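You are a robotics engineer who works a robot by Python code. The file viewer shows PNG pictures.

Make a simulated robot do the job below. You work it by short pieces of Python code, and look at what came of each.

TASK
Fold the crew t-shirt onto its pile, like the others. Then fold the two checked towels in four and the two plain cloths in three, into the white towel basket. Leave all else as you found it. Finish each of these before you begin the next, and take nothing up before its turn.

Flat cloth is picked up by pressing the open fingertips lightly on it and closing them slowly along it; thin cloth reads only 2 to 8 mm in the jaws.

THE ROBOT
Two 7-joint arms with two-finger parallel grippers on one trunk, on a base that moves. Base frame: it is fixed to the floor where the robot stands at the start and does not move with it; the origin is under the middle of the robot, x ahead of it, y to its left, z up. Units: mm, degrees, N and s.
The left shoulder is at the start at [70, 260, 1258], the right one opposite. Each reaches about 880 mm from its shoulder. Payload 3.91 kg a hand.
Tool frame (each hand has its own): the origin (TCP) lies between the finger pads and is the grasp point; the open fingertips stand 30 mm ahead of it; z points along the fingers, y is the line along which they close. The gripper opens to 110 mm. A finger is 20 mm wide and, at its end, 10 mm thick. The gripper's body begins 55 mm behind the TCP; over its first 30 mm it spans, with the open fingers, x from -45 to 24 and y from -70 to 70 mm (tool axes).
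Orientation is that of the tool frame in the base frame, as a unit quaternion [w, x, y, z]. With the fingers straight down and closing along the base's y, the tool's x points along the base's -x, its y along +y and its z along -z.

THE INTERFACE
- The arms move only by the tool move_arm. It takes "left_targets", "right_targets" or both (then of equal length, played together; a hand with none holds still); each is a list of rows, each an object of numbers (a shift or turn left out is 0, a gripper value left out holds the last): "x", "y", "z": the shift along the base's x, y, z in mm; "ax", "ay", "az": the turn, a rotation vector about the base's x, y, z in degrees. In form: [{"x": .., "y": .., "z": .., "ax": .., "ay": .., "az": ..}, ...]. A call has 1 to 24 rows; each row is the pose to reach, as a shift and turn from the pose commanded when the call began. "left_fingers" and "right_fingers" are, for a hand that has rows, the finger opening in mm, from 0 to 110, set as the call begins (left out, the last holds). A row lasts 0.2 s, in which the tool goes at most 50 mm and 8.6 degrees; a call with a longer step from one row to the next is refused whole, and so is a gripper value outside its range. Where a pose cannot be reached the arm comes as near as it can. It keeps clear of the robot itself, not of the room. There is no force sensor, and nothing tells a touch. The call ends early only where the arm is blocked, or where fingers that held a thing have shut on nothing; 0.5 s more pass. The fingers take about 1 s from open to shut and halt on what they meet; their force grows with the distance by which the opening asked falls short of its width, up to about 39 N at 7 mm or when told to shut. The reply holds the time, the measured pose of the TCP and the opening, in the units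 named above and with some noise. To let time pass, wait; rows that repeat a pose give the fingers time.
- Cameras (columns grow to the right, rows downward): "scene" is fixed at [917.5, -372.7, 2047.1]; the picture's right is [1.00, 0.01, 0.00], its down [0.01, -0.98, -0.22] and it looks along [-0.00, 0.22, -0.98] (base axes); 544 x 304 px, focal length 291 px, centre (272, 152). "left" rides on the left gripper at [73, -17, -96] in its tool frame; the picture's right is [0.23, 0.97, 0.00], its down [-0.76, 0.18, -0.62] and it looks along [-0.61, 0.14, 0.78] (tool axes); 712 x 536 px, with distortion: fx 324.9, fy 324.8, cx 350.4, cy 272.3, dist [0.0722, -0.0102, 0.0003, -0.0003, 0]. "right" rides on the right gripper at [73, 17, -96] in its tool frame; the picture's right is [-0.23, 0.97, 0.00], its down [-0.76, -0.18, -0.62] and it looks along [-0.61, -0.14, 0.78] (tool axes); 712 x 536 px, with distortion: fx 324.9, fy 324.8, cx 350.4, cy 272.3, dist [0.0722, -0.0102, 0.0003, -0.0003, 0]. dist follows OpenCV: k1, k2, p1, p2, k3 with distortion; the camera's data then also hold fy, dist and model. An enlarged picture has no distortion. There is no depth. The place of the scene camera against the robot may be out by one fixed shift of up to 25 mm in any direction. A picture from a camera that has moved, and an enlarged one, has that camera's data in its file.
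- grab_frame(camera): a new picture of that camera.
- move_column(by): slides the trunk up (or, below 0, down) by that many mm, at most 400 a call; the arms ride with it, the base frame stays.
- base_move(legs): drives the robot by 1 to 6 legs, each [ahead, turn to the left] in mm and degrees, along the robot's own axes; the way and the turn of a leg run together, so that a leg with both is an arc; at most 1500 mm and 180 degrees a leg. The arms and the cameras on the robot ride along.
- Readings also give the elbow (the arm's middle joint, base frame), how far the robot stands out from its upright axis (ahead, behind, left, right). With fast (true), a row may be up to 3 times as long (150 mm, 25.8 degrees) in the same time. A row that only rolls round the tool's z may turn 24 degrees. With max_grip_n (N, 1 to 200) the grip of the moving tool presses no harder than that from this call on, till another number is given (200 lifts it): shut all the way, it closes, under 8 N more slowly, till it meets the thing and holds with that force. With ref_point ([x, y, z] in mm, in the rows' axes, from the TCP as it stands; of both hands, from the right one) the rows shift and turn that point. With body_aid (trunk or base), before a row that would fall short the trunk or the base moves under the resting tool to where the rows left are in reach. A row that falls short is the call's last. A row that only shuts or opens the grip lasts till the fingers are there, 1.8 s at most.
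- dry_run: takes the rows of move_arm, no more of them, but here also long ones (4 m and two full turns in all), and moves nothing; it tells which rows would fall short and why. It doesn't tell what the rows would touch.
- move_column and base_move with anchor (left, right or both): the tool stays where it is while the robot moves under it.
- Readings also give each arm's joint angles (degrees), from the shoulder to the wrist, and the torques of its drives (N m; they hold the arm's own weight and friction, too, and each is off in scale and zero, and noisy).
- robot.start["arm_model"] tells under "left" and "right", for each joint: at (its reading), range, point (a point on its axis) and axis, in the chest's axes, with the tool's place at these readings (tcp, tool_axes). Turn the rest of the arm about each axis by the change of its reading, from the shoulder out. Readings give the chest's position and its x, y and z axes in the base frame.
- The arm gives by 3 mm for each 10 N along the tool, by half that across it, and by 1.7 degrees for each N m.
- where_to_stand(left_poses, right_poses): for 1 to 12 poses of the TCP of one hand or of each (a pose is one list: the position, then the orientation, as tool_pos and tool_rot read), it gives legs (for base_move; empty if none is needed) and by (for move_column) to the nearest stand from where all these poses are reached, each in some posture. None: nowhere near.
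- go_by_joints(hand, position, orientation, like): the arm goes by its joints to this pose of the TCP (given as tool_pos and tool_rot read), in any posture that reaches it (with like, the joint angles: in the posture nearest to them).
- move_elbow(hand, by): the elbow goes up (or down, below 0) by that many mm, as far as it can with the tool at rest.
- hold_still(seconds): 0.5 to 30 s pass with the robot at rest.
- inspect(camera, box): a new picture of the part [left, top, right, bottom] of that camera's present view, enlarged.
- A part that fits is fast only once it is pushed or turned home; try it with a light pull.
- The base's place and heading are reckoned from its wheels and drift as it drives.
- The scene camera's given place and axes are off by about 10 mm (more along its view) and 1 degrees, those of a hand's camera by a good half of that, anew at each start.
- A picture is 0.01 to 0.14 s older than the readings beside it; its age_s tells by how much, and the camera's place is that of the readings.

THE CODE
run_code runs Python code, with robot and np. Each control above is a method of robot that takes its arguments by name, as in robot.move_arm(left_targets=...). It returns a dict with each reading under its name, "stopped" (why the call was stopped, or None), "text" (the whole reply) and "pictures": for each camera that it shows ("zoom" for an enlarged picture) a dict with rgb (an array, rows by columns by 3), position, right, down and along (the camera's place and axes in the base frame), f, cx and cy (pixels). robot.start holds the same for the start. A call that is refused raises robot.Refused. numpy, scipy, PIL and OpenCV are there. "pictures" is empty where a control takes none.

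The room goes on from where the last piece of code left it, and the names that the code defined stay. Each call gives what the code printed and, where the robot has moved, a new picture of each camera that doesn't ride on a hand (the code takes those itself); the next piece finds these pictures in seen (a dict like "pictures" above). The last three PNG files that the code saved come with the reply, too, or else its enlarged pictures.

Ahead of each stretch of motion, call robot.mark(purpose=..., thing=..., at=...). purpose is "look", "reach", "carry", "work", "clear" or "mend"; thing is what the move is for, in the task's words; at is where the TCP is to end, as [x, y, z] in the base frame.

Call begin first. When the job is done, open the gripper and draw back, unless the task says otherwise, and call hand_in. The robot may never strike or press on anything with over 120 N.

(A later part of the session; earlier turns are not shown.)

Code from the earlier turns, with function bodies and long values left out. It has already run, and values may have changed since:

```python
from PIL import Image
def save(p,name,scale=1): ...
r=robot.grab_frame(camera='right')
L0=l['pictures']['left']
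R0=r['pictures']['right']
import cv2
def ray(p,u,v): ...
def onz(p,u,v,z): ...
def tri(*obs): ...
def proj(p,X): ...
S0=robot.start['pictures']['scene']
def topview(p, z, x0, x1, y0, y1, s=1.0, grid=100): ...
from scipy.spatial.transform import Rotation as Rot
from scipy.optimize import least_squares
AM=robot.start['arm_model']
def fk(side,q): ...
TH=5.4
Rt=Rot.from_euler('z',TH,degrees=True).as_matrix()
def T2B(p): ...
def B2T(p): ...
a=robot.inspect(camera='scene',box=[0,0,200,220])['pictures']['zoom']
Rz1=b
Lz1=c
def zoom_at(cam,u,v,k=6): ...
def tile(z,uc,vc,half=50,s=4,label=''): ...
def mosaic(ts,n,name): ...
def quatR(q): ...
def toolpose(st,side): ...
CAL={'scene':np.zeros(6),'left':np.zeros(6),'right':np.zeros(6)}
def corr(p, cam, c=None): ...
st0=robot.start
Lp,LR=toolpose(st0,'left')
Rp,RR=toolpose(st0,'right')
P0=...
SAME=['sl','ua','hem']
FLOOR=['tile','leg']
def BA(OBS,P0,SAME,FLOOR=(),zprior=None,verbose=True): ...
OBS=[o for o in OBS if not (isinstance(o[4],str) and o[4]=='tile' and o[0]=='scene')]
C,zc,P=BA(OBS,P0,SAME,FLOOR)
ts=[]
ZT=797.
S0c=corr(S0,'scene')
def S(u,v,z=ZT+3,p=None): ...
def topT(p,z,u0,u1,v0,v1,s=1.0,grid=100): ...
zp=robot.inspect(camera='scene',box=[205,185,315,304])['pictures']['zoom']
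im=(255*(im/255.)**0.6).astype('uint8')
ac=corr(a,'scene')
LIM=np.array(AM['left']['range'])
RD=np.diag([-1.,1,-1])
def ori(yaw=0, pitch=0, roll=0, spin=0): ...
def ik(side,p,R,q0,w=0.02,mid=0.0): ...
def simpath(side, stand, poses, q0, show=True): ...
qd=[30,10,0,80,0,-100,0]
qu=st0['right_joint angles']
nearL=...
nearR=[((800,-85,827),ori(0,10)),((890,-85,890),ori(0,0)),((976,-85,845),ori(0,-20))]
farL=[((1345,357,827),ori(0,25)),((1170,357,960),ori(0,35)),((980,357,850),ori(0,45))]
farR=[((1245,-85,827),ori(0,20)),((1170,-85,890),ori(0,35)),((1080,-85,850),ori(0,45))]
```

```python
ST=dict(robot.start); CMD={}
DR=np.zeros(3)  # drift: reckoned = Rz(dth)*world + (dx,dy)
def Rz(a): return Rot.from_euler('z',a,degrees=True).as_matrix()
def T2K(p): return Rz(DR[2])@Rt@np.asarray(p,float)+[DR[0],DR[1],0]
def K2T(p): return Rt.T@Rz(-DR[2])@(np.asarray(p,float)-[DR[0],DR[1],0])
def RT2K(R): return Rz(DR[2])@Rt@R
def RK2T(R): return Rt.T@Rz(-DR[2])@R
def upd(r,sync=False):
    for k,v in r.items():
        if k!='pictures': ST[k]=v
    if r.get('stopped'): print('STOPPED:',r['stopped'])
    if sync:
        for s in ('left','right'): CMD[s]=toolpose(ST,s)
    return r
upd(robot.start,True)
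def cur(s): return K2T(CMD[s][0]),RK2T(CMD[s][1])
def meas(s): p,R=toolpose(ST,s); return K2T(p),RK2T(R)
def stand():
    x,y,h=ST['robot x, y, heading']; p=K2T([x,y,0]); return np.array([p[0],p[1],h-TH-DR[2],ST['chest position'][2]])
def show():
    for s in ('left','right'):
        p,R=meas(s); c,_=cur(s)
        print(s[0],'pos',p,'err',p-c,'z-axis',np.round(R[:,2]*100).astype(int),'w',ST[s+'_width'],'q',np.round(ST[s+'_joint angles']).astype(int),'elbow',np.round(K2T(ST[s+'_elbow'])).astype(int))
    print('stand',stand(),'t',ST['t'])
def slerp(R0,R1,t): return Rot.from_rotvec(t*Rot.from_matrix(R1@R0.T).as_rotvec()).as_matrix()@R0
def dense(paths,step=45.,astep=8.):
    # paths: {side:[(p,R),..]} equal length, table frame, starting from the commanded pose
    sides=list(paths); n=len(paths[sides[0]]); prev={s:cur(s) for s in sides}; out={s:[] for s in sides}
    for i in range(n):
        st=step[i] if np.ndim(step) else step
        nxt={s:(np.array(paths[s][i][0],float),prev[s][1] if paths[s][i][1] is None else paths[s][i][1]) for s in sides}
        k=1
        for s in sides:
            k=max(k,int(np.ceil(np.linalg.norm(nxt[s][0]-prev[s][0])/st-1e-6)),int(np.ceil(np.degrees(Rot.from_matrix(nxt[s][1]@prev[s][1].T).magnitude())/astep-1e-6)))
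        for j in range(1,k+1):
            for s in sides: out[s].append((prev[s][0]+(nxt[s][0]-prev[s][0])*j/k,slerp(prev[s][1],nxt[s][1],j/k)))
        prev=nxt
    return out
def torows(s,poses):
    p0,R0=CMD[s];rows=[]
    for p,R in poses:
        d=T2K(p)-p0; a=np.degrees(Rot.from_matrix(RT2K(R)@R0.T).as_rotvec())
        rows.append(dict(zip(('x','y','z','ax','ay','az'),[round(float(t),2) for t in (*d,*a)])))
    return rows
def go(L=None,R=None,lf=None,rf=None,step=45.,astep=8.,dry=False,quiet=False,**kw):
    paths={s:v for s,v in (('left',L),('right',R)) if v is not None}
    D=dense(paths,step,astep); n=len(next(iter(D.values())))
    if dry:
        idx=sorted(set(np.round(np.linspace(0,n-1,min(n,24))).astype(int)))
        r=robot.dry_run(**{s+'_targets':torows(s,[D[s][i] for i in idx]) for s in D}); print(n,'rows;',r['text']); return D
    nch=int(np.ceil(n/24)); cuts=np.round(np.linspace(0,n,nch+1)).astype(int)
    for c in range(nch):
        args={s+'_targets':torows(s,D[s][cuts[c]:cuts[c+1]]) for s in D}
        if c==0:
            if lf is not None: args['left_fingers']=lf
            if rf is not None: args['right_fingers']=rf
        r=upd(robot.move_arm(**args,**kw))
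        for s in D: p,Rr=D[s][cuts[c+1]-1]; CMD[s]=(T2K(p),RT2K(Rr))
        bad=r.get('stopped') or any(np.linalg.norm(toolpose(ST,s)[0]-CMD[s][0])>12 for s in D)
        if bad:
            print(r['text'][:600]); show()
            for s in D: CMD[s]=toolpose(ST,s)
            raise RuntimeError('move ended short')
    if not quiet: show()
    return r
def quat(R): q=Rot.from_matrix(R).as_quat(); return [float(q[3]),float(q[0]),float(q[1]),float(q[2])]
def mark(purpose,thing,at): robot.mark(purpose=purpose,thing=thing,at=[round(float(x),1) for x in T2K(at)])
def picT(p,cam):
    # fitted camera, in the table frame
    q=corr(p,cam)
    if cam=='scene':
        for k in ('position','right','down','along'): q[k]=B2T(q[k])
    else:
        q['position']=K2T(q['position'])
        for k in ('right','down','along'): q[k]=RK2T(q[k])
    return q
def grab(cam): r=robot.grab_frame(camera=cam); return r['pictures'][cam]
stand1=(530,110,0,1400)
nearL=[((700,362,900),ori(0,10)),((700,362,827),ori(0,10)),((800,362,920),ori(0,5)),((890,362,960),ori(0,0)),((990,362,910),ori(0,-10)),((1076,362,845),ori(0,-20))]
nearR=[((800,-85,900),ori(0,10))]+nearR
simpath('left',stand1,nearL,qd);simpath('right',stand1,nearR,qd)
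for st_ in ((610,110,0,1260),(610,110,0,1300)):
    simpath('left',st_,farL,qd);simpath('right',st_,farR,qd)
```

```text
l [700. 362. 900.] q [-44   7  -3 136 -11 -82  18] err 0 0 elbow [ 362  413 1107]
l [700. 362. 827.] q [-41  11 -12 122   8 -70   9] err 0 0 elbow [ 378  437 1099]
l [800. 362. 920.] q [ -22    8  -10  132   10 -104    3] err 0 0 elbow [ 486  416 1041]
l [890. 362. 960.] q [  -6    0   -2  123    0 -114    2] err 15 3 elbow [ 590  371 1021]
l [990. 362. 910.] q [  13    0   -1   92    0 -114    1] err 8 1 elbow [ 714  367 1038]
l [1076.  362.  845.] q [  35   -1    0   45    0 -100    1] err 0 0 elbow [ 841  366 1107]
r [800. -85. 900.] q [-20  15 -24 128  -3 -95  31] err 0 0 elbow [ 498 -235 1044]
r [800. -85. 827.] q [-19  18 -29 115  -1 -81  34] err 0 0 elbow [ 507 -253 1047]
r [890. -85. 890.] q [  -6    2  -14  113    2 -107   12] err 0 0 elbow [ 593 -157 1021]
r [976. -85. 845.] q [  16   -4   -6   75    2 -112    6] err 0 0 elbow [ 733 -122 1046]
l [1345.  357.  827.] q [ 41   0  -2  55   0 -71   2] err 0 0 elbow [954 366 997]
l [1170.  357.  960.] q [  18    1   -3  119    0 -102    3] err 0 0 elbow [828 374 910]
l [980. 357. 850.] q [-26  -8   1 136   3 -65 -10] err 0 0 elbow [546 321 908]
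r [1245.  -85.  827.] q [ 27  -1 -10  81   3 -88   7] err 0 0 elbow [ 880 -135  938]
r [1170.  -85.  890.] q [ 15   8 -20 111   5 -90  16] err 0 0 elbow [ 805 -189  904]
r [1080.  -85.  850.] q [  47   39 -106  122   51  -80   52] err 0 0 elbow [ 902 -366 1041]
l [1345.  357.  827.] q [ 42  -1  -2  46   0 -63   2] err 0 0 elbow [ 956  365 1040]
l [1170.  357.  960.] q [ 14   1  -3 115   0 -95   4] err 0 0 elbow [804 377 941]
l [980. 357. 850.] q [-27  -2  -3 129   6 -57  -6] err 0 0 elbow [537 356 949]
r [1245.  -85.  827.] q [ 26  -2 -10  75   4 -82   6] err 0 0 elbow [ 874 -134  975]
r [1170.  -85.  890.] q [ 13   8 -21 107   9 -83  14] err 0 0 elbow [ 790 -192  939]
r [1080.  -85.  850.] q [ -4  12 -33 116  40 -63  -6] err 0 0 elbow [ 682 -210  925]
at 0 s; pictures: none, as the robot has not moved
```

```python
mark('reach','crew t-shirt',(700,362,930))
upd(robot.move_column(by=160),True); show()
Rrel=ori(0,12)
pl=K2T([185,252,935]); 
go(L=[(K2T([400,256,1010]),RK2T(ori(0,12))),(pl,RK2T(Rrel))],lf=50)
q,e,ea=ik('right',np.array([275,-195,935-ST['chest position'][2]]),Rrel,[-20,5,-8,128,0,-95,10]);print(q,e,ea)
mark('reach','crew t-shirt',(800,-85,930))
r=upd(robot.go_by_joints(hand='right',position=[275,-195,935],orientation=quat(Rrel),like=[float(x) for x in q]),True); print(r['text'][:200]); show()
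```

```text
l pos [ 689.8  196.9 1064.2] err [0. 0. 0.] z-axis [   0    0 -100] w 109.9 q [  50   -2   17   57  -44 -111   33] elbow [ 401  217 1197]
r pos [ 452.6  -67.8 1281.4] err [0. 0. 0.] z-axis [   0    0 -100] w 109.9 q [ 137   -4 -132  108  -34   33 -159] elbow [ 319 -241 1679]
stand [   1.4   -1.7   -5.5 1417. ] t 2.6
t: 3.5
left_tool_pos: [656.7, 260.0, 1062.8]
left_tool_rot: [0.004, 0.001, 1.0, 0.0]
left_width: 50.6
left_joint angles: [47.7, -3.7, 18.8, 61.6, -45.0, -113.1, 32.1]
left_joint torques: [23.2, -0.52, -0.57, 7.5, 0.18, 0.2, -0.05]
left_elbow: [370.0, 246.0, 1184.0]
left hand out of reach, approached as far as the arm can: row 1 (row 1: the arm would meet the robot's body; short by 28.0 mm and 1.0 degrees)
right_tool_pos: [456.6, -25.3, 1281.9]
right_tool_rot: [0.0, 0.0, 1.0, 0.0]
right_width: 109.9
right_joint angles: [137.3, -4.1, -131.5, 107.6, -34.5, 33.4, -159.3]
right_joint torques: [21.4
l pos [ 678.3  197.  1062.8] err [470.4 -36.4 127.8] z-axis [   1    0 -100] w 50.6 q [  48   -4   19   62  -45 -113   32] elbow [ 392  210 1184]
r pos [ 452.2  -68.2 1281.9] err [-0.4 -0.4  0.5] z-axis [   0    0 -100] w 109.9 q [ 137   -4 -132  108  -34   33 -159] elbow [ 319 -241 1679]
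stand [   1.4   -1.7   -5.5 1417.1] t 3.5
Traceback (most recent call last):
  File "code14", line 5, in <module>
    go(L=[(K2T([400,256,1010]),RK2T(ori(0,12))),(pl,RK2T(Rrel))],lf=50)
    ~~^^^^^^^^^^^^^^^^^^^^^^^^^^^^^^^^^^^^^^^^^^^^^^^^^^^^^^^^^^^^^^^^^
  File "code13", line 63, in go
    raise RuntimeError('move ended short')
RuntimeError: move ended short
at 3 s; pictures: scene
```

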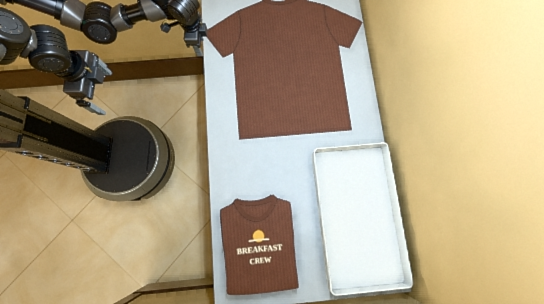

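```python
go(L=[(K2T([620,258,1000]),RK2T(ori(0,12))),(pl,RK2T(Rrel))],dry=True)
go(L=[(K2T([600,258,1010]),RK2T(ori(0,22))),(K2T([400,256,945]),RK2T(ori(0,22))),(pl,RK2T(Rrel))],dry=True)
go(L=[(K2T([640,258,1020]),RK2T(ori(0,16))),(K2T([450,256,950]),RK2T(ori(0,22))),(pl,RK2T(Rrel))],dry=True)
r=robot.dry_run(left_targets=[{'z':-20}]);print(r.keys(),r['text'])
```

```text
12 rows; left hand would fall short: row 4, 5, 6, 7, 8, 9, 10, 11, 12 (row 4: the arm would meet the robot's body; short by 8.0 mm and 0.0 degrees; another posture of the arm reaches the last pose; with body_aid the robot looks for a place from which the rows are in reach)
13 rows; left hand would fall short: row 6 (row 6: the arm would meet the robot's body; short by 42.0 mm and 0.0 degrees; another posture of the arm reaches the last pose; with body_aid the robot looks for a place from which the rows are in reach)
13 rows; left hand would fall short: row 8 (row 8: the arm would meet the robot's body; short by 43.0 mm and 2.0 degrees; another posture of the arm reaches the last pose; with body_aid the robot looks for a place from which the rows are in reach)
dict_keys(['stopped', 'text', 'every row is in reach', 'pictures']) every row is in reach
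at 3 s; pictures: scene
```

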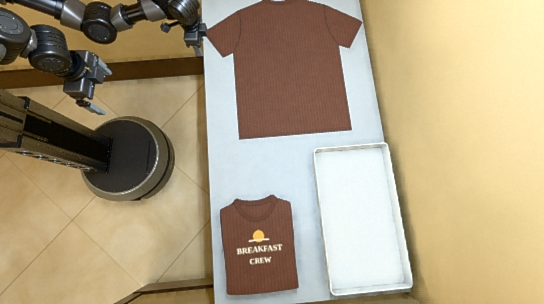

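```python
def ik_sw(side,p,R,q0,j2):
    # IK with a wished J2
    def r(q):
        pp,RRr,_=fk(side,q)
        return np.concatenate([pp-p,5*np.degrees(Rot.from_matrix(RRr@R.T).as_rotvec()),[0.3*(q[1]-j2)],0.002*(q-np.array(q0))])
    o=least_squares(r,np.array(q0,float),bounds=(LIM[:,0]+1,LIM[:,1]-1)); return o.x,np.linalg.norm(o.fun[:6])
cz=ST['chest position'][2]
ql,e=ik_sw('left',np.array([185,255,935-cz]),Rrel,[-35,10,-10,130,0,-85,10],10);print(ql,e,fk('left',ql)[2][3])
qr,e=ik_sw('right',np.array([275,-200,935-cz]),Rrel,[-20,10,-10,130,0,-90,10],10);print(qr,e,fk('right',qr)[2][3])
mark('reach','crew t-shirt',(700,362,935))
r=upd(robot.go_by_joints(hand='left',position=[185,255,935],orientation=quat(Rrel),like=[float(x) for x in ql]),True); show()
mark('reach','crew t-shirt',(800,-85,935))
r=upd(robot.go_by_joints(hand='right',position=[275,-200,935],orientation=quat(Rrel),like=[float(x) for x in qr]),True); show()
```

```text
[-42.2  10.   -6.8 139.   -2.9 -84.2  15. ] 8.133984240992463e-05 [-158.3  322.2 -297.1]
[-22.3  10.  -16.5 131.5 -12.3 -96.1  31.4] 0.00014406913620172436 [ -44.8 -317.2 -357.3]
l pos [208.3 236.6 935.1] err [0. 0. 0.] z-axis [ 21  -2 -98] w 50.6 q [-42  10  -6 139  -5 -84  17] elbow [-127  335 1120]
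r pos [ 451.6  -68.2 1282.1] err [0. 0. 0.] z-axis [   0    0 -100] w 109.9 q [ 137   -4 -132  108  -34   33 -159] elbow [ 319 -241 1680]
stand [   1.4   -1.7   -5.5 1417.6] t 7.0
l pos [208.3 236.5 935. ] err [0. 0. 0.] z-axis [ 21  -2 -98] w 50.6 q [-42  10  -6 139  -6 -84  17] elbow [-127  335 1121]
r pos [ 254.5 -225.3  935. ] err [0. 0. 0.] z-axis [ 21  -2 -98] w 109.9 q [-22  10 -17 132 -11 -96  31] elbow [ -75 -313 1061]
stand [   1.4   -1.7   -5.5 1417.8] t 12.8
at 13 s; pictures: scene
```

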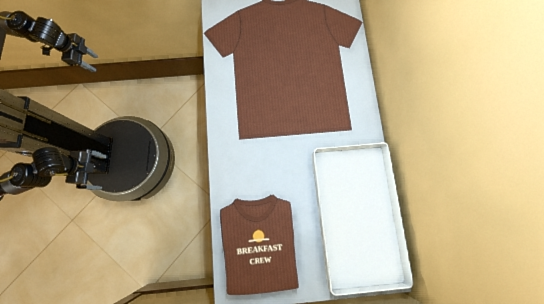

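```python
S1=grab('scene');L1=grab('left');R1=grab('right');ST1=dict(ST)
save(L1,'a.png');save(R1,'b.png')
def rel(path,st_):
    # poses for a planned stand -> the same poses relative to the present stand
    s0=stand(); Rr=Rz(s0[2]-st_[2])
    return [(Rr@(np.array(p,float)-[st_[0],st_[1],st_[3]])+[s0[0],s0[1],s0[3]],Rr@R) for p,R in path]
for st_ in ((530,110,0,1418),):
  for tilts in ((10,12,12,0,-20),(10,20,22,10,-10),(5,20,25,15,0)):
    a0,a1,a2,a3,a4=tilts
    pL=[((712,362,827),ori(0,a0)),((800,362,910),ori(0,a1)),((890,362,950),ori(0,a2)),((990,362,900),ori(0,a3)),((1064,362,845),ori(0,a4))]
    pR=[((800,-85,827),ori(0,a0)),((840,-85,870),ori(0,a1)),((890,-85,890),ori(0,a2)),((935,-85,870),ori(0,a3)),((976,-85,845),ori(0,a4))]
    go(L=rel(pL,st_),R=rel(pR,st_),dry=True)
Image.fromarray(topT(corr(S1,'scene'),800,600,1450,-200,650,1.2)).save('c.png')
```

```text
15 rows; left hand would fall short: row 10, 11, 12, 13, 14, 15 (row 10: the arm would meet the robot's body; short by 28.0 mm and 3.0 degrees; another posture of the arm reaches the last pose; with body_aid the robot looks for a place from which the rows are in reach)
15 rows; every row is in reach
15 rows; every row is in reach
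at 13 s; pictures: scene, a.png, b.png, c.png
```

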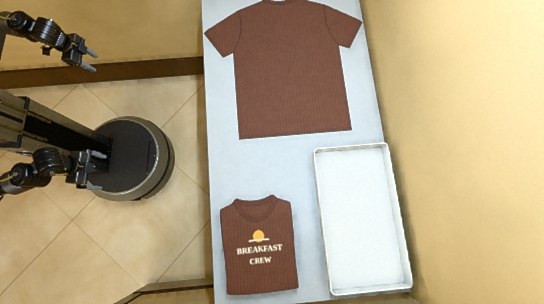

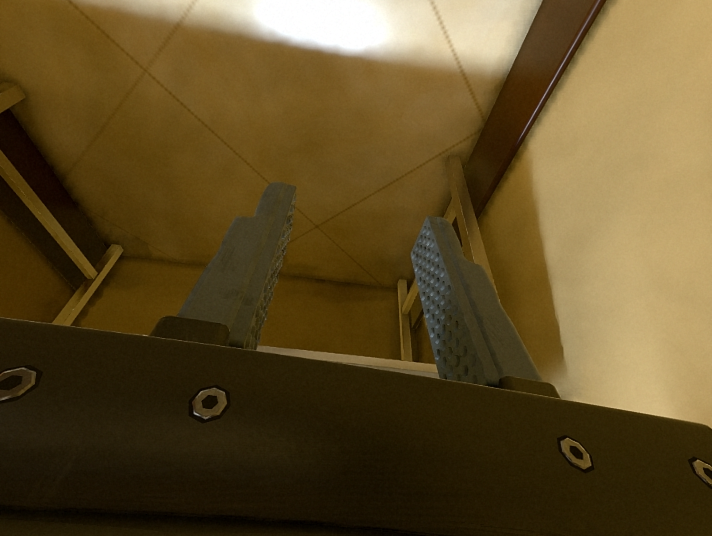

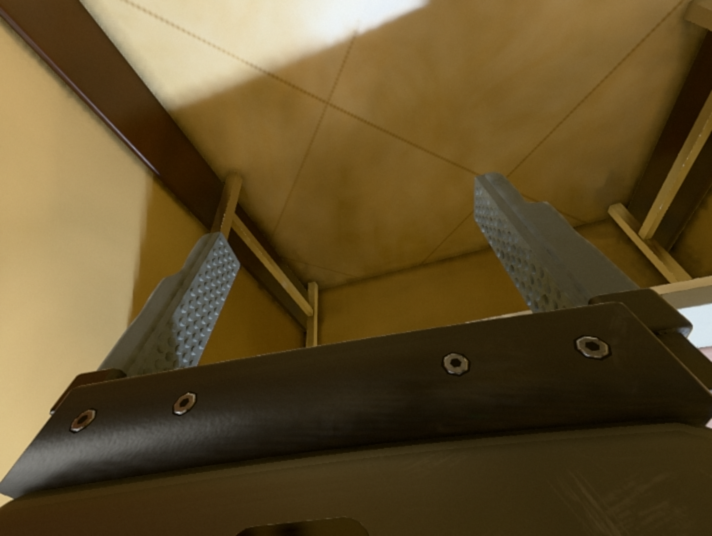

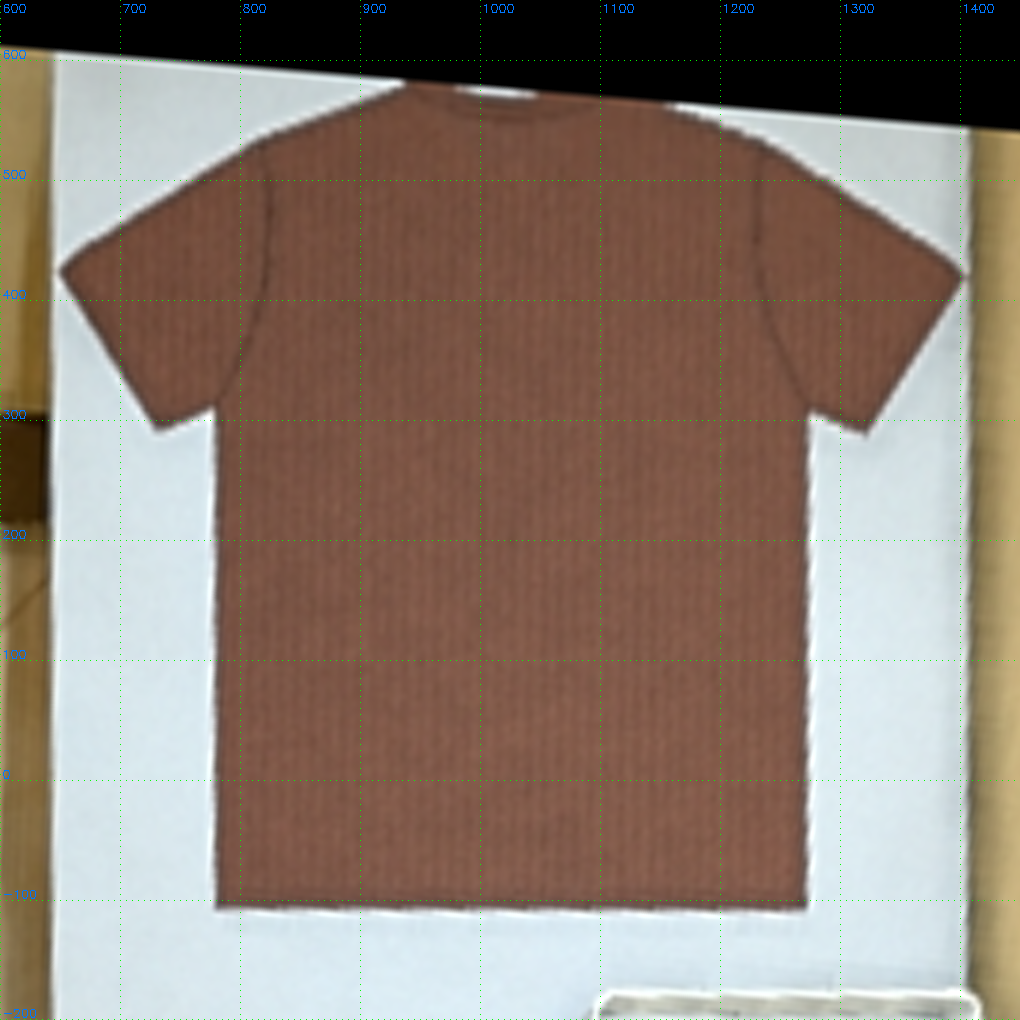

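```python
def integ(s,legs,n=1):
    x,y,h=s; tr=[]
    for d,a in legs:
        for k in range(n):
            dd,aa=d/n,np.radians(a/n); hr=np.radians(h)
            c=dd if abs(aa)<1e-9 else 2*dd/aa*np.sin(aa/2)
            x+=c*np.cos(hr+aa/2);y+=c*np.sin(hr+aa/2);h+=a/n; tr.append((x,y,h))
    return np.array(tr)
def scurve(goal,s=None):
    s=stand()[:3] if s is None else s
    d=np.array(goal[:2])-s[:2]; hm=np.radians((s[2]+goal[2])/2); sg=np.sign(d@[np.cos(hm),np.sin(hm)])
    f=lambda x:(integ(s,[(x[0],x[1]),(x[0],goal[2]-s[2]-x[1])])[-1]-goal)[:2]
    o=least_squares(f,[sg*np.linalg.norm(d)/2,(goal[2]-s[2])/2])
    return [[round(float(o.x[0]),1),round(float(o.x[1]),1)],[round(float(o.x[0]),1),round(float(goal[2]-s[2]-o.x[1]),1)]]
legs=scurve((530,110,0));print(legs)
mark('reach','crew t-shirt',(715,365,935))
r=upd(robot.base_move(legs=legs),True);show()
S2=grab('scene');L2=grab('left');R2=grab('right');ST2=dict(ST)
save(L2,'a.png');save(R2,'b.png');save(S2,'c.png',2.5)
```

```text
[[273.2, 32.1], [273.2, -26.6]]
l pos [714.  370.1 935.1] err [0. 0. 0.] z-axis [ 21   0 -98] w 50.6 q [-42  10  -7 139  -4 -84  16] elbow [ 370  436 1120]
r pos [805.4 -84.7 934.4] err [0. 0. 0.] z-axis [ 21   0 -98] w 109.9 q [-22  10 -17 131 -11 -96  31] elbow [ 486 -206 1061]
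stand [ 528.1  113.4    0.2 1417.7] t 16.8
at 17 s; pictures: scene, a.png, b.png, c.png
```

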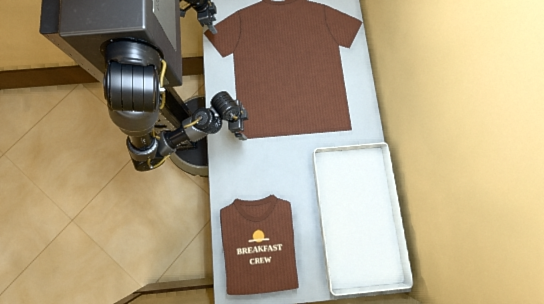

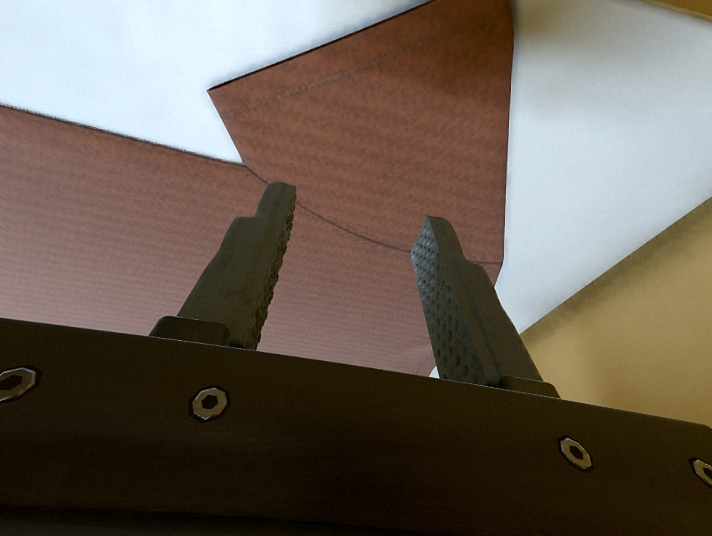

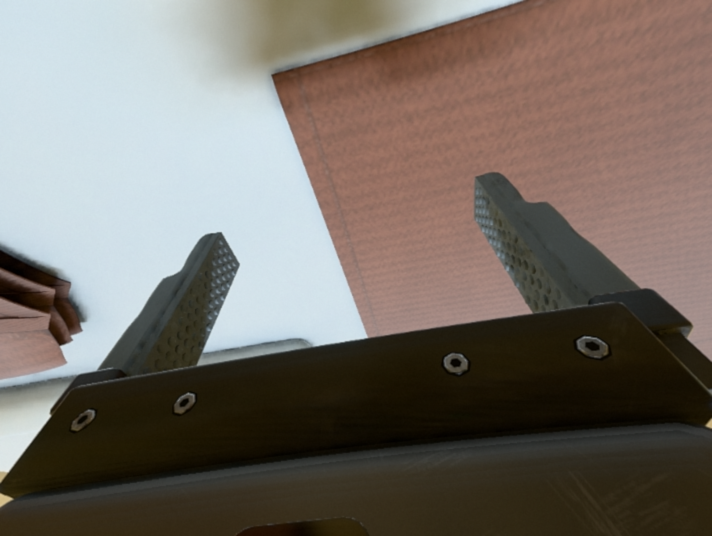

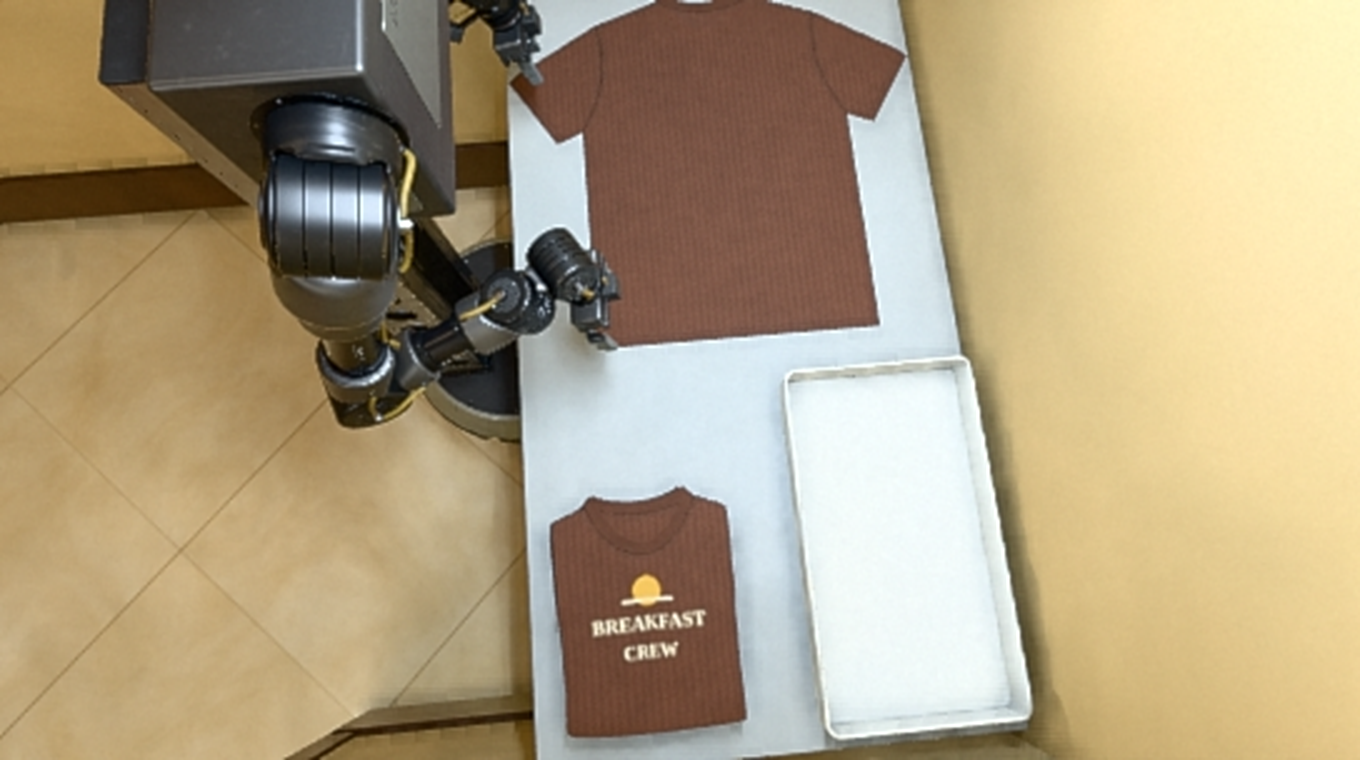

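```python
print({n:B2T(P[n]) for n in P})
for z in (796,800,804):
    print(z,'sl',onz(picT(L2,'left'),208,91,z),'ua',onz(picT(L2,'left'),245,165,z),'hem',onz(picT(R2,'right'),272,73,z))
print('wall',[onz(picT(L2,'left'),u,v,797) for u,v in ((520,335),(705,202))],'tab',onz(picT(L2,'left'),700,16,797))
feat=[('left',L2,208,91,'sl'),('left',L2,245,165,'ua'),('right',R2,272,73,'hem'),('left',L2,503,262,'sh'),
('scene',S2,243,139,'Rtip-'),('scene',S2,213,32,'Ltip'),('scene',S2,240,10,'sh'),('right',R2,66,362,'col2')]
Z2={};ts=[]
for cam,p,u,v,n in feat:
    z=zoom_at(cam,u,v); o,d=ray(p,u,v); uv=proj(z,o+d*500)[0]
    Z2[(cam,n)]=z; ts.append(tile(z,uv[0],uv[1],label=cam+' '+n))
mosaic(ts,4,'a.png')
z=robot.inspect(camera='right',box=[0,220,200,400])['pictures']['zoom'];save(z,'b.png',1.5);Rpile=z
```

```text
{'sl': array([734.2, 285.6, 800.7]), 'ua': array([778.5, 305.4, 799.6]), 'hem': array([ 780.7, -109.4,  800.2]), 'tile': array([ 573.4, -343.4,    0. ]), 'col': array([ 756.5, -361.3,  815.2]), 'leg': array([708.6, 575.4,  -0. ])}
796 sl [738.7 278.1 796. ] ua [783.7 298.3 796. ] hem [ 781.5 -116.9  796. ]
800 sl [736.7 279.5 800. ] ua [780.8 299.3 800. ] hem [ 780.2 -116.   800. ]
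804 sl [734.7 280.9 804. ] ua [778.  300.4 804. ] hem [ 779.  -115.1  804. ]
wall [array([934.8, 622.5, 797. ]), array([730.8, 622.4, 797. ])] tab [647.3 514.3 797. ]
at 17 s; pictures: a.png, b.png
```

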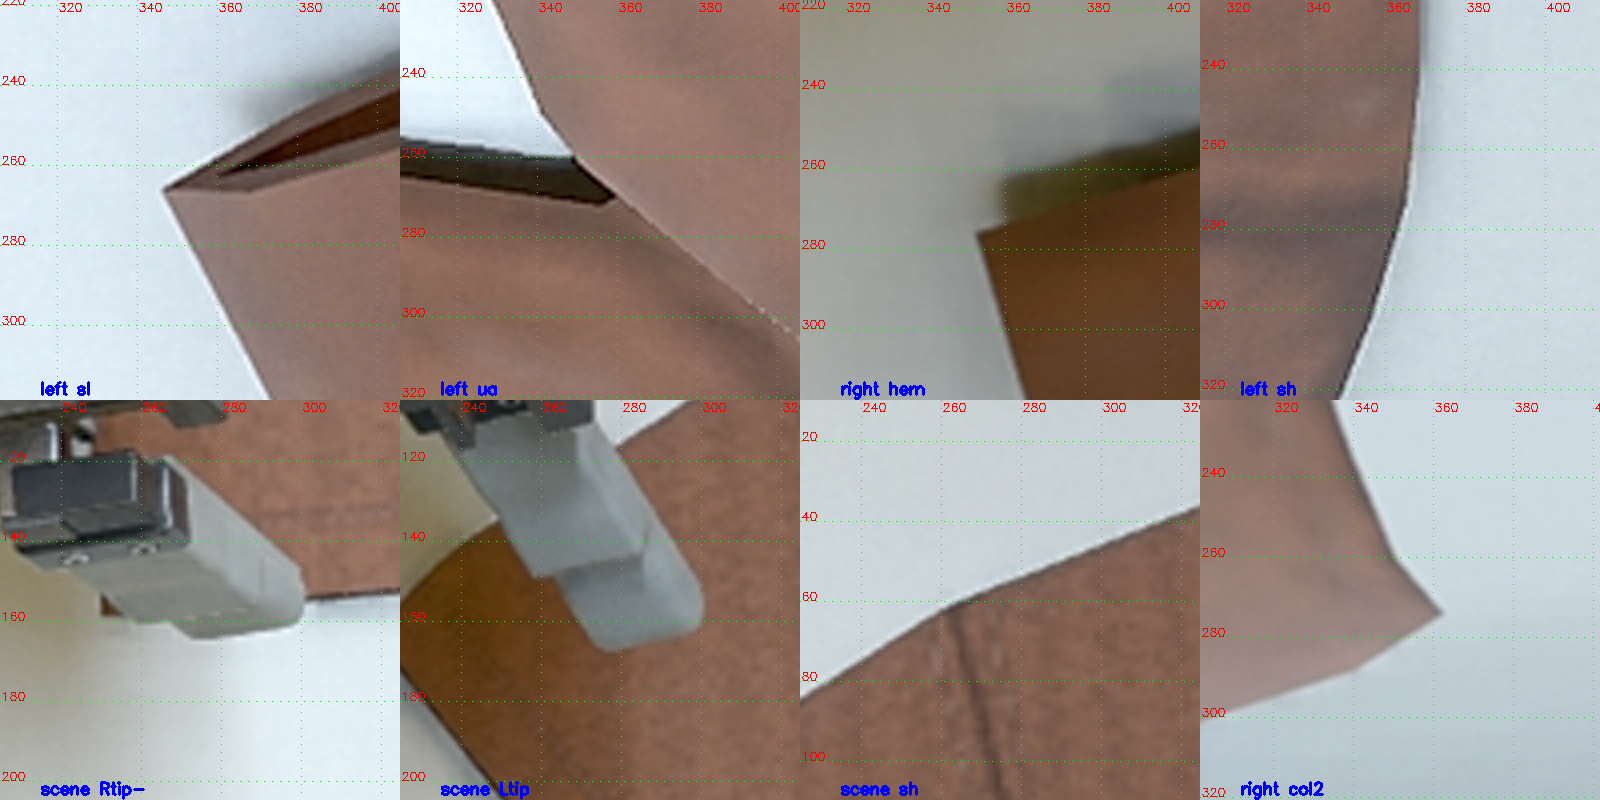

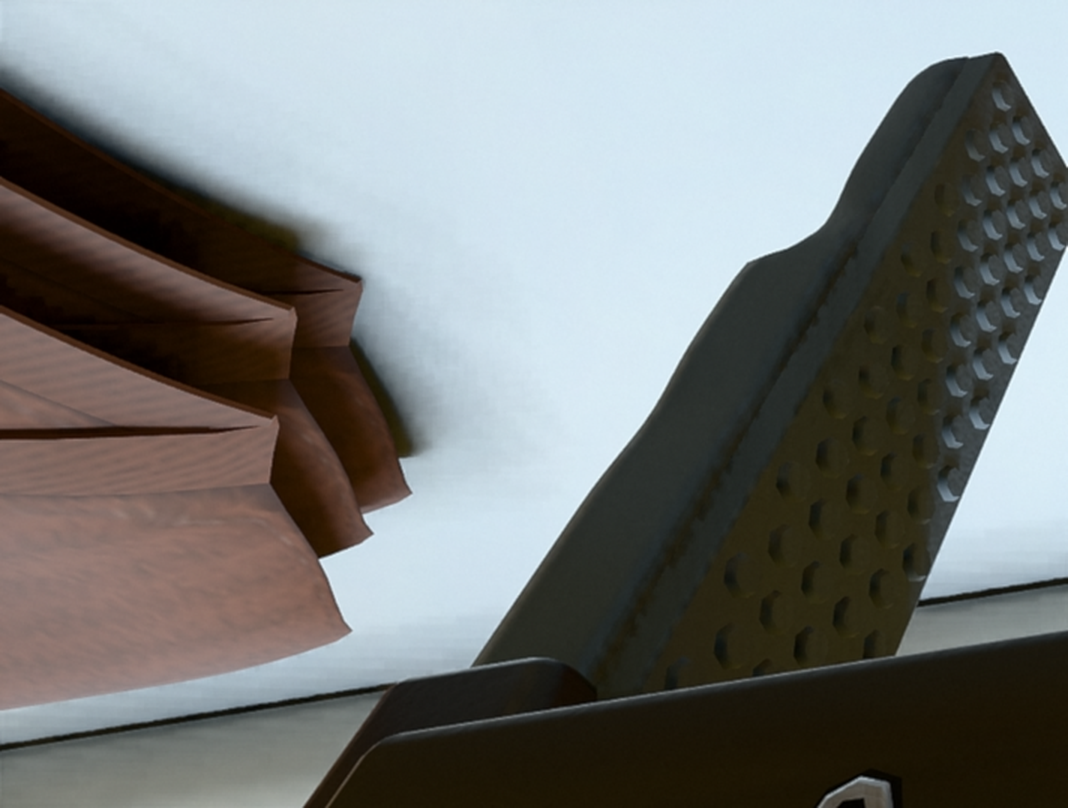

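```python
d=T2B([1,-6.3,0]);DR[:2]=d[:2]
def tip(p,R): return (np.array(p,float)-30*R[:,2],R)
_go=go
def go(L=None,R=None,check=True,**kw):
    if check and not kw.get('dry'):
        paths={s:v for s,v in (('left',L),('right',R)) if v is not None}
        D=dense(paths,kw.get('step',45.),kw.get('astep',8.)); n=len(next(iter(D.values())))
        idx=sorted(set(np.round(np.linspace(0,n-1,min(n,24))).astype(int)))
        r=robot.dry_run(**{s+'_targets':torows(s,[D[s][i] for i in idx]) for s in D})
        if 'fall short' in r['text']: raise RuntimeError('dry run: '+r['text'])
    return _go(L=L,R=R,**kw)
mark('reach','crew t-shirt',(703,365,827))
go(L=[tip((708,365,818),ori(0,10))],R=[tip((794,-72,818),ori(0,10))],lf=50,rf=50,step=30)
L3=grab('left');R3=grab('right');save(L3,'a.png');save(R3,'b.png')
feat=[('left',L3,[734.2,285.6,800.5],'sl'),('left',L3,[778.5,305.4,800],'ua'),('right',R3,[780.7,-109.4,800],'hem'),('left',L3,[827,533,800],'sh')]
Z3={};ts=[]
for cam,p,X,n in feat:
    u,v=proj(picT(p,cam),X)[0]
    z=zoom_at(cam,u,v); uv=proj(picT(z,cam),X)[0]
    Z3[(cam,n)]=z; ts.append(tile(z,uv[0],uv[1],label=cam+' '+n))
mosaic(ts,4,'c.png')
print(ST['left_joint torques'],ST['right_joint torques'])
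```

```text
STOPPED: stopped in row 2 (left hand): the arm was blocked; the commanded pose is now the measured one
t: 18.1
left_tool_pos: [680.6, 412.8, 892.7]
left_tool_rot: [0.102, -0.05, 0.994, -0.002]
left_width: 50.6
left_joint angles: [-24.8, 36.4, -32.6, 130.4, -29.1, -78.9, 75.9]
left_joint torques: [-1.75, 4.48, 3.45, 8.97, 0.47, 0.39, -0.06]
left_elbow: [431.0, 629.0, 1122.0]
right_tool_pos: [801.1, -7.3, 888.8]
right_tool_rot: [0.096, -0.049, 0.994, 0.006]
right_width: 49.9
right_joint angles: [-21.6, 15.3, -21.6, 123.8, -14.5, -88.0, 40.8]
right_joint torques: [-0.32, 1.29, 0.16, 6.03, 0.23, 0.17, -0.11]
right_elbow: [512.0, -187.0, 1065.0]
left joints allow a turn about the tool's z of: [270.0
l pos [715.4 353.2 892.7] err [ 12.6 -11.8  45.2] z-axis [ 20  -1 -98] w 50.6 q [-25  36 -33 130 -29 -79  76] elbow [ 487  592 1122]
r pos [795.9 -76.4 888.8] err [ 7.1 -4.4 41.3] z-axis [ 19   0 -98] w 49.9 q [-22  15 -22 124 -14 -88  41] elbow [ 491 -228 1065]
stand [ 527.2  119.7    0.3 1418.2] t 18.1
Traceback (most recent call last):
  File "code20", line 13, in <module>
    go(L=[tip((708,365,818),ori(0,10))],R=[tip((794,-72,818),ori(0,10))],lf=50,rf=50,step=30)
    ~~^^^^^^^^^^^^^^^^^^^^^^^^^^^^^^^^^^^^^^^^^^^^^^^^^^^^^^^^^^^^^^^^^^^^^^^^^^^^^^^^^^^^^^^
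  File "code20", line 11, in go
    return _go(L=L,R=R,**kw)
  File "code13", line 63, in go
    raise RuntimeError('move ended short')
RuntimeError: move ended short
at 18 s; pictures: scene
```

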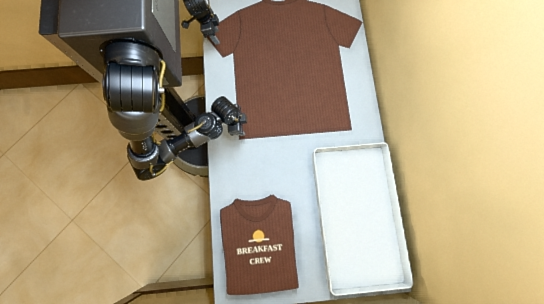

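```python
print(ST['text'])
def relpose(s):
    st_=stand();p,R=meas(s);Rb=Rz(st_[2]);return Rb.T@(p-[st_[0],st_[1],st_[3]]),Rb.T@R
p,R=relpose('left');q=ST['left_joint angles']
for j2 in (36,30,24,18,12,6,0,-5):
    q,e=ik_sw('left',p,R,q,j2);print(np.round(q),round(e,1),fk('left',q)[2][3]+[stand()[0],stand()[1],stand()[3]])
```

```text
t: 18.1
left_tool_pos: [680.6, 412.8, 892.7]
left_tool_rot: [0.102, -0.05, 0.994, -0.002]
left_width: 50.6
left_joint angles: [-24.8, 36.4, -32.6, 130.4, -29.1, -78.9, 75.9]
left_joint torques: [-1.75, 4.48, 3.45, 8.97, 0.47, 0.39, -0.06]
left_elbow: [431.0, 629.0, 1122.0]
right_tool_pos: [801.1, -7.3, 888.8]
right_tool_rot: [0.096, -0.049, 0.994, 0.006]
right_width: 49.9
right_joint angles: [-21.6, 15.3, -21.6, 123.8, -14.5, -88.0, 40.8]
right_joint torques: [-0.32, 1.29, 0.16, 6.03, 0.23, 0.17, -0.11]
right_elbow: [512.0, -187.0, 1065.0]
left joints allow a turn about the tool's z of: [270.0, -150.0]
right joints allow a turn about the tool's z of: [150.0, -240.0]
trunk travel left (down, up): [-929.0, 11.0]
robot x, y, heading: [515.2, 162.6, 5.7]
stands out: [300.0, 280.0, 550.0, 420.0]
chest position: [516.2, 160.5, 1418.2]
chest axes: [[0.9951, 0.0989, 0.0], [-0.0989, 0.9951, 0.0024], [0.0002, -0.0024, 1.0]]
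stopped in row 2 (left hand): the arm was blocked; the commanded pose is now the measured one
[-25.  36. -33. 130. -26. -79.  73.] 0.0 [ 486.8  588.6 1121. ]
[-27.  30. -22. 130. -45. -79.  81.] 0.0 [ 468.9  558.7 1108.9]
[-28.  24. -14. 130. -61. -80.  87.] 0.0 [ 458.4  526.7 1096.8]
[-28.  18.  -7. 130. -75. -80.  92.] 0.0 [ 452.9  493.1 1085.8]
[-29.  13.  -1. 130. -83. -80.  92.] 0.3 [ 447.   462.9 1079.5]
[-30.   9.   3. 130. -83. -80.  86.] 1.2 [ 438.1  439.5 1078.6]
[-31.   5.   7. 130. -83. -80.  81.] 2.0 [ 431.7  416.3 1078.4]
[-31.   2.  11. 130. -83. -81.  76.] 2.7 [ 428.2  397.1 1078.6]
at 18 s; pictures: none, as the robot has not moved
```

```python
mark('mend','crew t-shirt',(644,283,892))
r=upd(robot.base_move(legs=[[0,44],[-100,0],[0,-44.3]]),True);show()
st_=stand()
pL=[((708,365,850),ori(0,0)),((708,365,827),ori(0,0)),((800,362,910),ori(0,15)),((890,362,945),ori(0,22)),((990,362,900),ori(0,10)),((1064,362,845),ori(0,0))]
simpath('left',st_,pL,ST['left_joint angles']);simpath('left',st_,pL,[-20,10,0,120,0,-80,0])
pR=[((794,-72,827),ori(0,0)),((840,-72,870),ori(0,10)),((890,-72,890),ori(0,15)),((935,-72,870),ori(0,10)),((976,-72,845),ori(0,0))]
simpath('right',st_,pR,ST['right_joint angles'])
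```

```text
l pos [646.4 283.6 892.6] err [0. 0. 0.] z-axis [ 20  -2 -98] w 50.6 q [-24  37 -33 131 -29 -79  76] elbow [ 426  527 1122]
r pos [ 717.8 -146.7  889.2] err [0. 0. 0.] z-axis [ 19   0 -98] w 49.9 q [-22  15 -22 124 -14 -88  41] elbow [ 410 -294 1065]
stand [ 454.5   54.7   -0.9 1417.8] t 30.6
l [708. 365. 850.] q [  5  46 -44 112 -77 -54 127] err 0 0 elbow [ 579  570 1142]
l [708. 365. 827.] q [  3  45 -44 108 -69 -54 118] err 0 0 elbow [ 570  566 1137]
l [800. 362. 910.] q [ 14  49 -45 119 -74 -58 128] err 0 0 elbow [ 617  581 1164]
l [890. 362. 945.] q [ 23  47 -44 114 -73 -56 124] err 0 0 elbow [ 662  572 1174]
l [990. 362. 900.] q [ 39  34 -48  77 -73 -44 108] err 0 0 elbow [ 751  505 1177]
l [1064.  362.  845.] q [  62   10 -112   19  -55   14  109] err 0 0 elbow [ 858  347 1233]
l [708. 365. 850.] q [-23  -6  15 116   2 -92 -17] err 0 0 elbow [ 409  282 1059]
l [708. 365. 827.] q [-22  -6  15 111   2 -88 -17] err 0 0 elbow [ 411  281 1058]
l [800. 362. 910.] q [-15 -10  17 121   2 -90 -21] err 0 0 elbow [ 461  258 1048]
l [890. 362. 945.] q [ -4  -7  15 117   3 -90 -19] err 0 0 elbow [ 531  274 1040]
l [990. 362. 900.] q [ 14   1   7  87   5 -91 -12] err 0 0 elbow [ 650  321 1058]
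l [1064.  362.  845.] q [ 34   3   5  45   5 -79 -10] err 0 0 elbow [ 767  331 1124]
r [794. -72. 827.] q [ -5   2 -23  97 -15 -92  37] err 0 0 elbow [ 516 -205 1038]
r [840. -72. 870.] q [ -1   5 -27 103 -14 -90  41] err 0 0 elbow [ 541 -229 1039]
r [890. -72. 890.] q [  5   6 -28 101 -14 -88  42] err 0 0 elbow [ 577 -231 1043]
r [935. -72. 870.] q [ 11   0 -21  87 -16 -88  37] err 0 0 elbow [ 620 -198 1052]
r [976. -72. 845.] q [ 21  -5 -14  66 -17 -88  32] err 0 0 elbow [ 686 -169 1079]
at 31 s; pictures: scene
```

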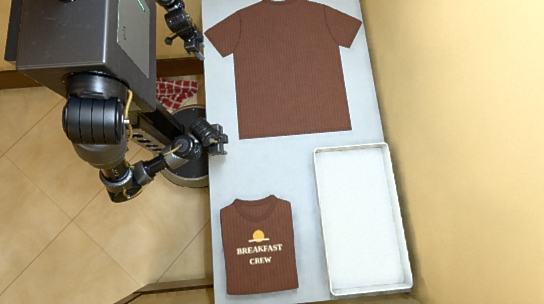

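```python
z=robot.inspect(camera='scene',box=[130,50,230,135])['pictures']['zoom'];save(z,'a.png',2.5)
print(onz(picT(S0,'scene'),175,95,0),onz(picT(S0,'scene'),197,82,0),onz(picT(S0,'scene'),160,110,0),onz(picT(S0,'scene'),192,108,0))
L3=grab('left');R3=grab('right');save(L3,'b.png')
z=robot.inspect(camera='scene',box=[0,0,230,125])['pictures']['zoom'];save(z,'c.png',2.5)
print(ST['text'])
```

```text
[266.8 497.8   0. ] [432.2 588.1   0. ] [155.8 389.5   0. ] [388.5 384.5   0. ]
t: 30.6
left_tool_pos: [618.4, 337.0, 892.6]
left_tool_rot: [0.102, -0.039, 0.994, -0.005]
left_width: 50.6
left_joint angles: [-24.5, 36.7, -33.1, 130.6, -29.1, -78.9, 76.5]
left_joint torques: [-0.97, 4.08, 2.99, 7.96, 0.32, 0.36, -0.08]
left_elbow: [376.0, 559.0, 1122.0]
right_tool_pos: [730.0, -84.7, 889.2]
right_tool_rot: [0.097, -0.038, 0.995, 0.004]
right_width: 49.9
right_joint angles: [-21.6, 15.2, -21.5, 123.8, -14.5, -88.1, 40.7]
right_joint torques: [-0.61, 2.31, 0.44, 6.14, 0.23, 0.15, -0.09]
right_elbow: [437.0, -260.0, 1065.0]
trunk travel left (down, up): [-928.0, 12.0]
robot x, y, heading: [448.9, 91.0, 4.5]
stands out: [300.0, 280.0, 550.0, 420.0]
chest position: [448.7, 90.5, 1417.8]
chest axes: [[0.997, 0.0772, -0.0002], [-0.0772, 0.997, -0.0002], [0.0002, 0.0002, 1.0]]
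at 31 s; pictures: a.png, b.png, c.png
```

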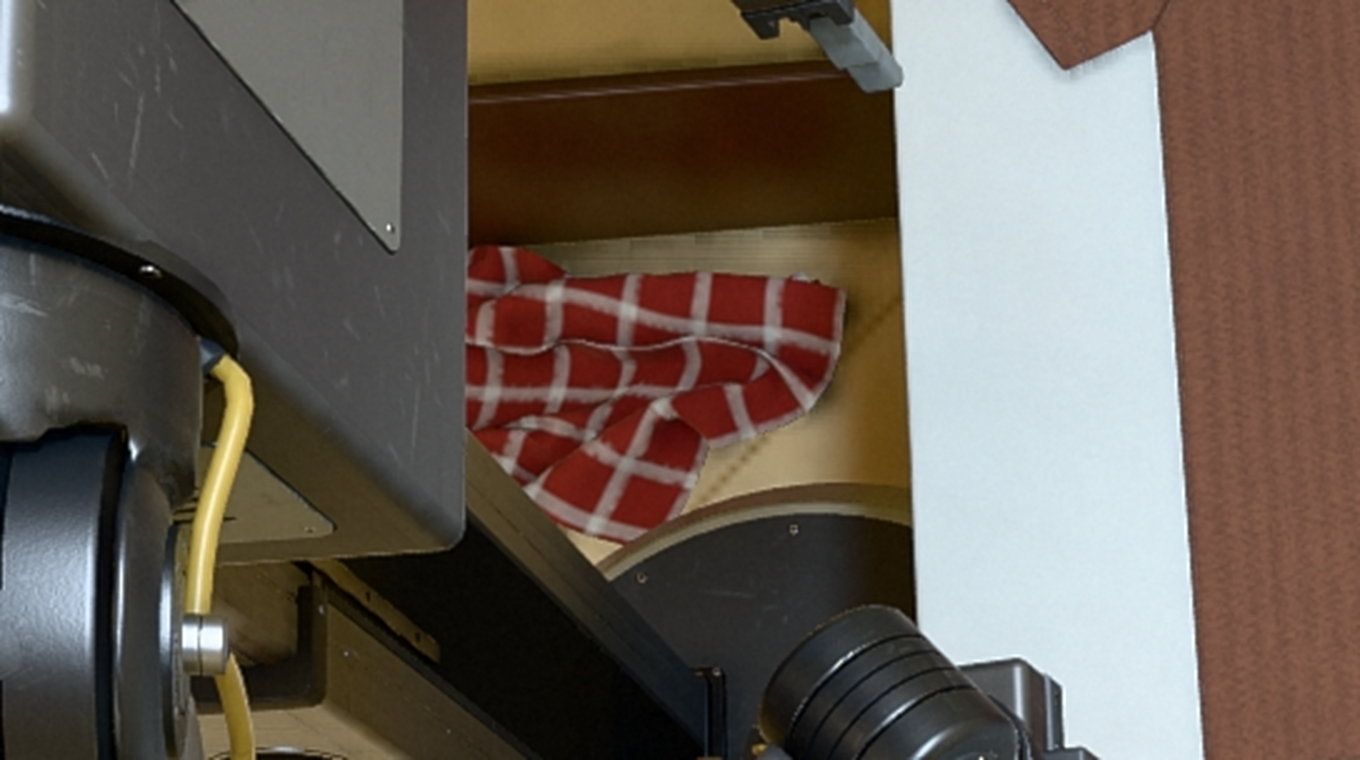

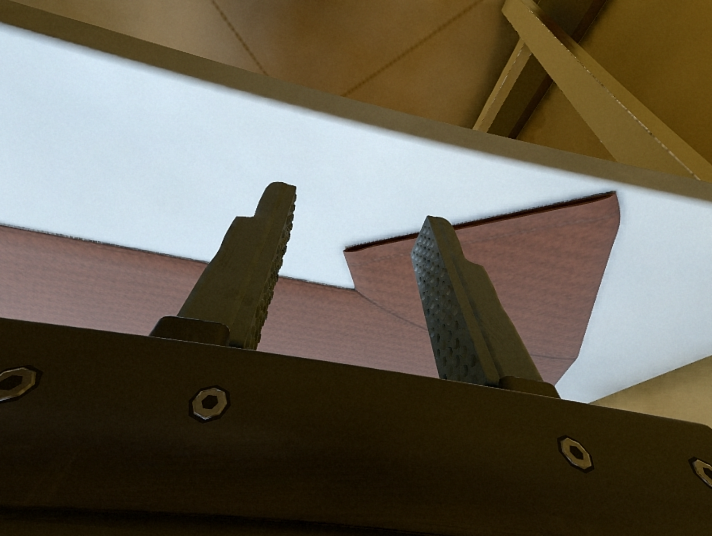

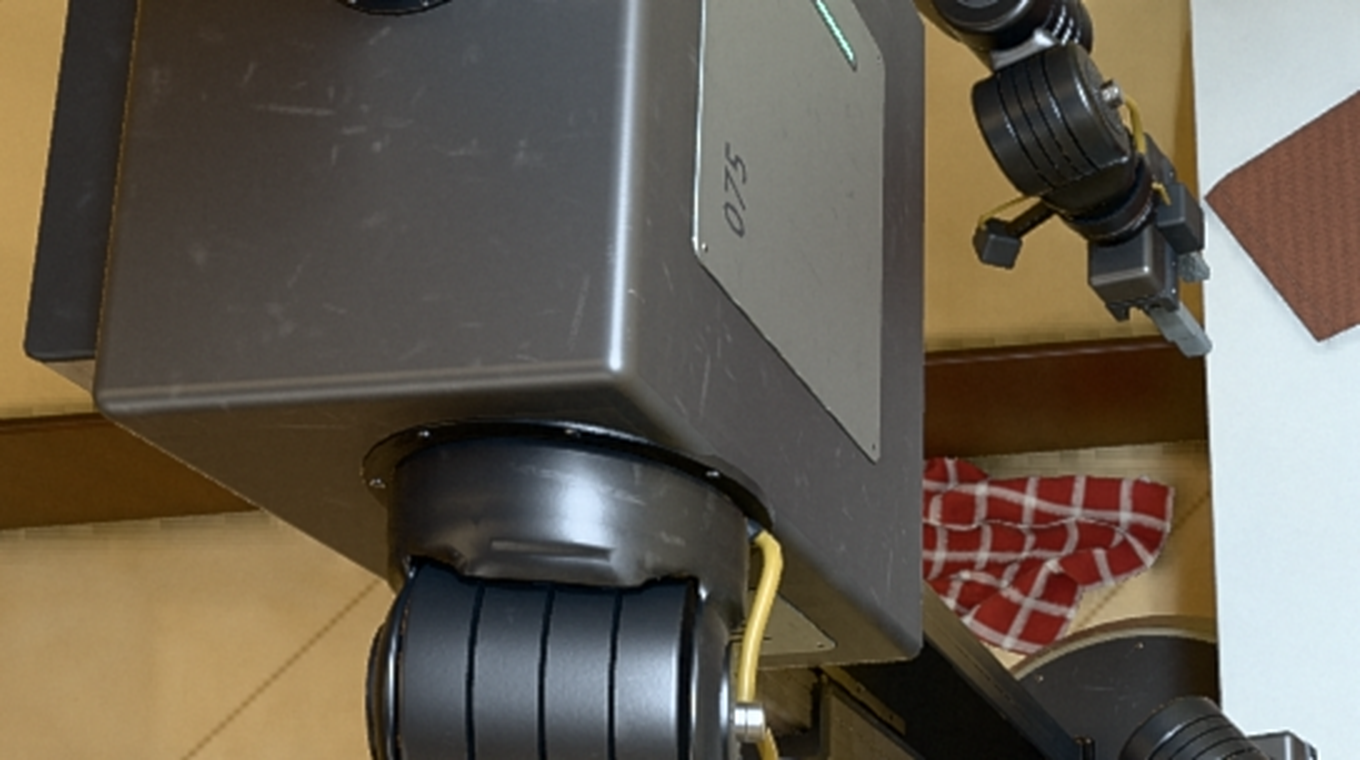

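```python
def relT(p,R,st_=None):
    st_=stand() if st_ is None else st_;Rb=Rz(st_[2]);return Rb.T@(np.array(p,float)-[st_[0],st_[1],st_[3]]),Rb.T@R
def absT(p,st_=None):
    st_=stand() if st_ is None else st_;return (Rz(st_[2])@np.asarray(p).T).T+[st_[0],st_[1],st_[3]]
for yaw,pitch,pos in ((90,55,(850,50,1100)),(105,60,(900,50,1100)),(110,60,(880,0,1150)),(100,70,(900,50,1150)),(115,60,(950,50,1120))):
    for q0 in (ST['right_joint angles'],[20,40,-70,90,0,-60,0]):
        q,e,ea=ik('right',*relT(pos,ori(yaw,pitch)),q0);print(yaw,pitch,pos,np.round(q),round(e),round(ea),absT(fk('right',q)[2][3]))
print('drift check',onz(picT(L3,'left'),344,251,800.5),onz(picT(L3,'left'),357,290,800),onz(picT(L3,'left'),616,191,800.5))
save(R3,'a.png')
```

```text
90 55 (850, 50, 1100) [ 34.  23. -41. 117. -73. -16.  57.] 0 0 [ 738.  -336.2 1135.3]
90 55 (850, 50, 1100) [ 52.  33. -73. 119. -46. -11.  62.] 0 0 [ 786.5 -391.7 1220.8]
105 60 (900, 50, 1100) [ 44.  20. -44.  94. -77.   4.  37.] 0 0 [ 785.  -317.2 1169.6]
105 60 (900, 50, 1100) [ 55.  27. -68.  98. -56.  13.  44.] 0 0 [ 810.6 -359.5 1227.3]
110 60 (880, 0, 1150) [ 49.  28. -46. 104. -78.  15.  43.] 0 0 [ 791.7 -369.6 1208.7]
110 60 (880, 0, 1150) [ 61.  35. -68. 106. -57.  21.  47.] 0 0 [ 807.  -405.6 1268.8]
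100 70 (900, 50, 1150) [ 39.  20. -35. 101. -74.   7.  42.] 0 0 [ 765.4 -324.5 1153.3]
100 70 (900, 50, 1150) [ 53.  32. -65. 104. -46.  16.  51.] 0 0 [ 794.8 -385.  1226. ]
115 60 (950, 50, 1120) [ 58.  15. -54.  72. -82.  18.  22.] 0 0 [ 845.  -286.  1238.4]
115 60 (950, 50, 1120) [ 63.  19. -67.  76. -70.  26.  28.] 0 0 [ 852.8 -306.2 1264.7]
drift check [734.3 288.1 800.5] [777.5 307.5 800. ] [648.  422.1 800.5]
at 31 s; pictures: a.png
```

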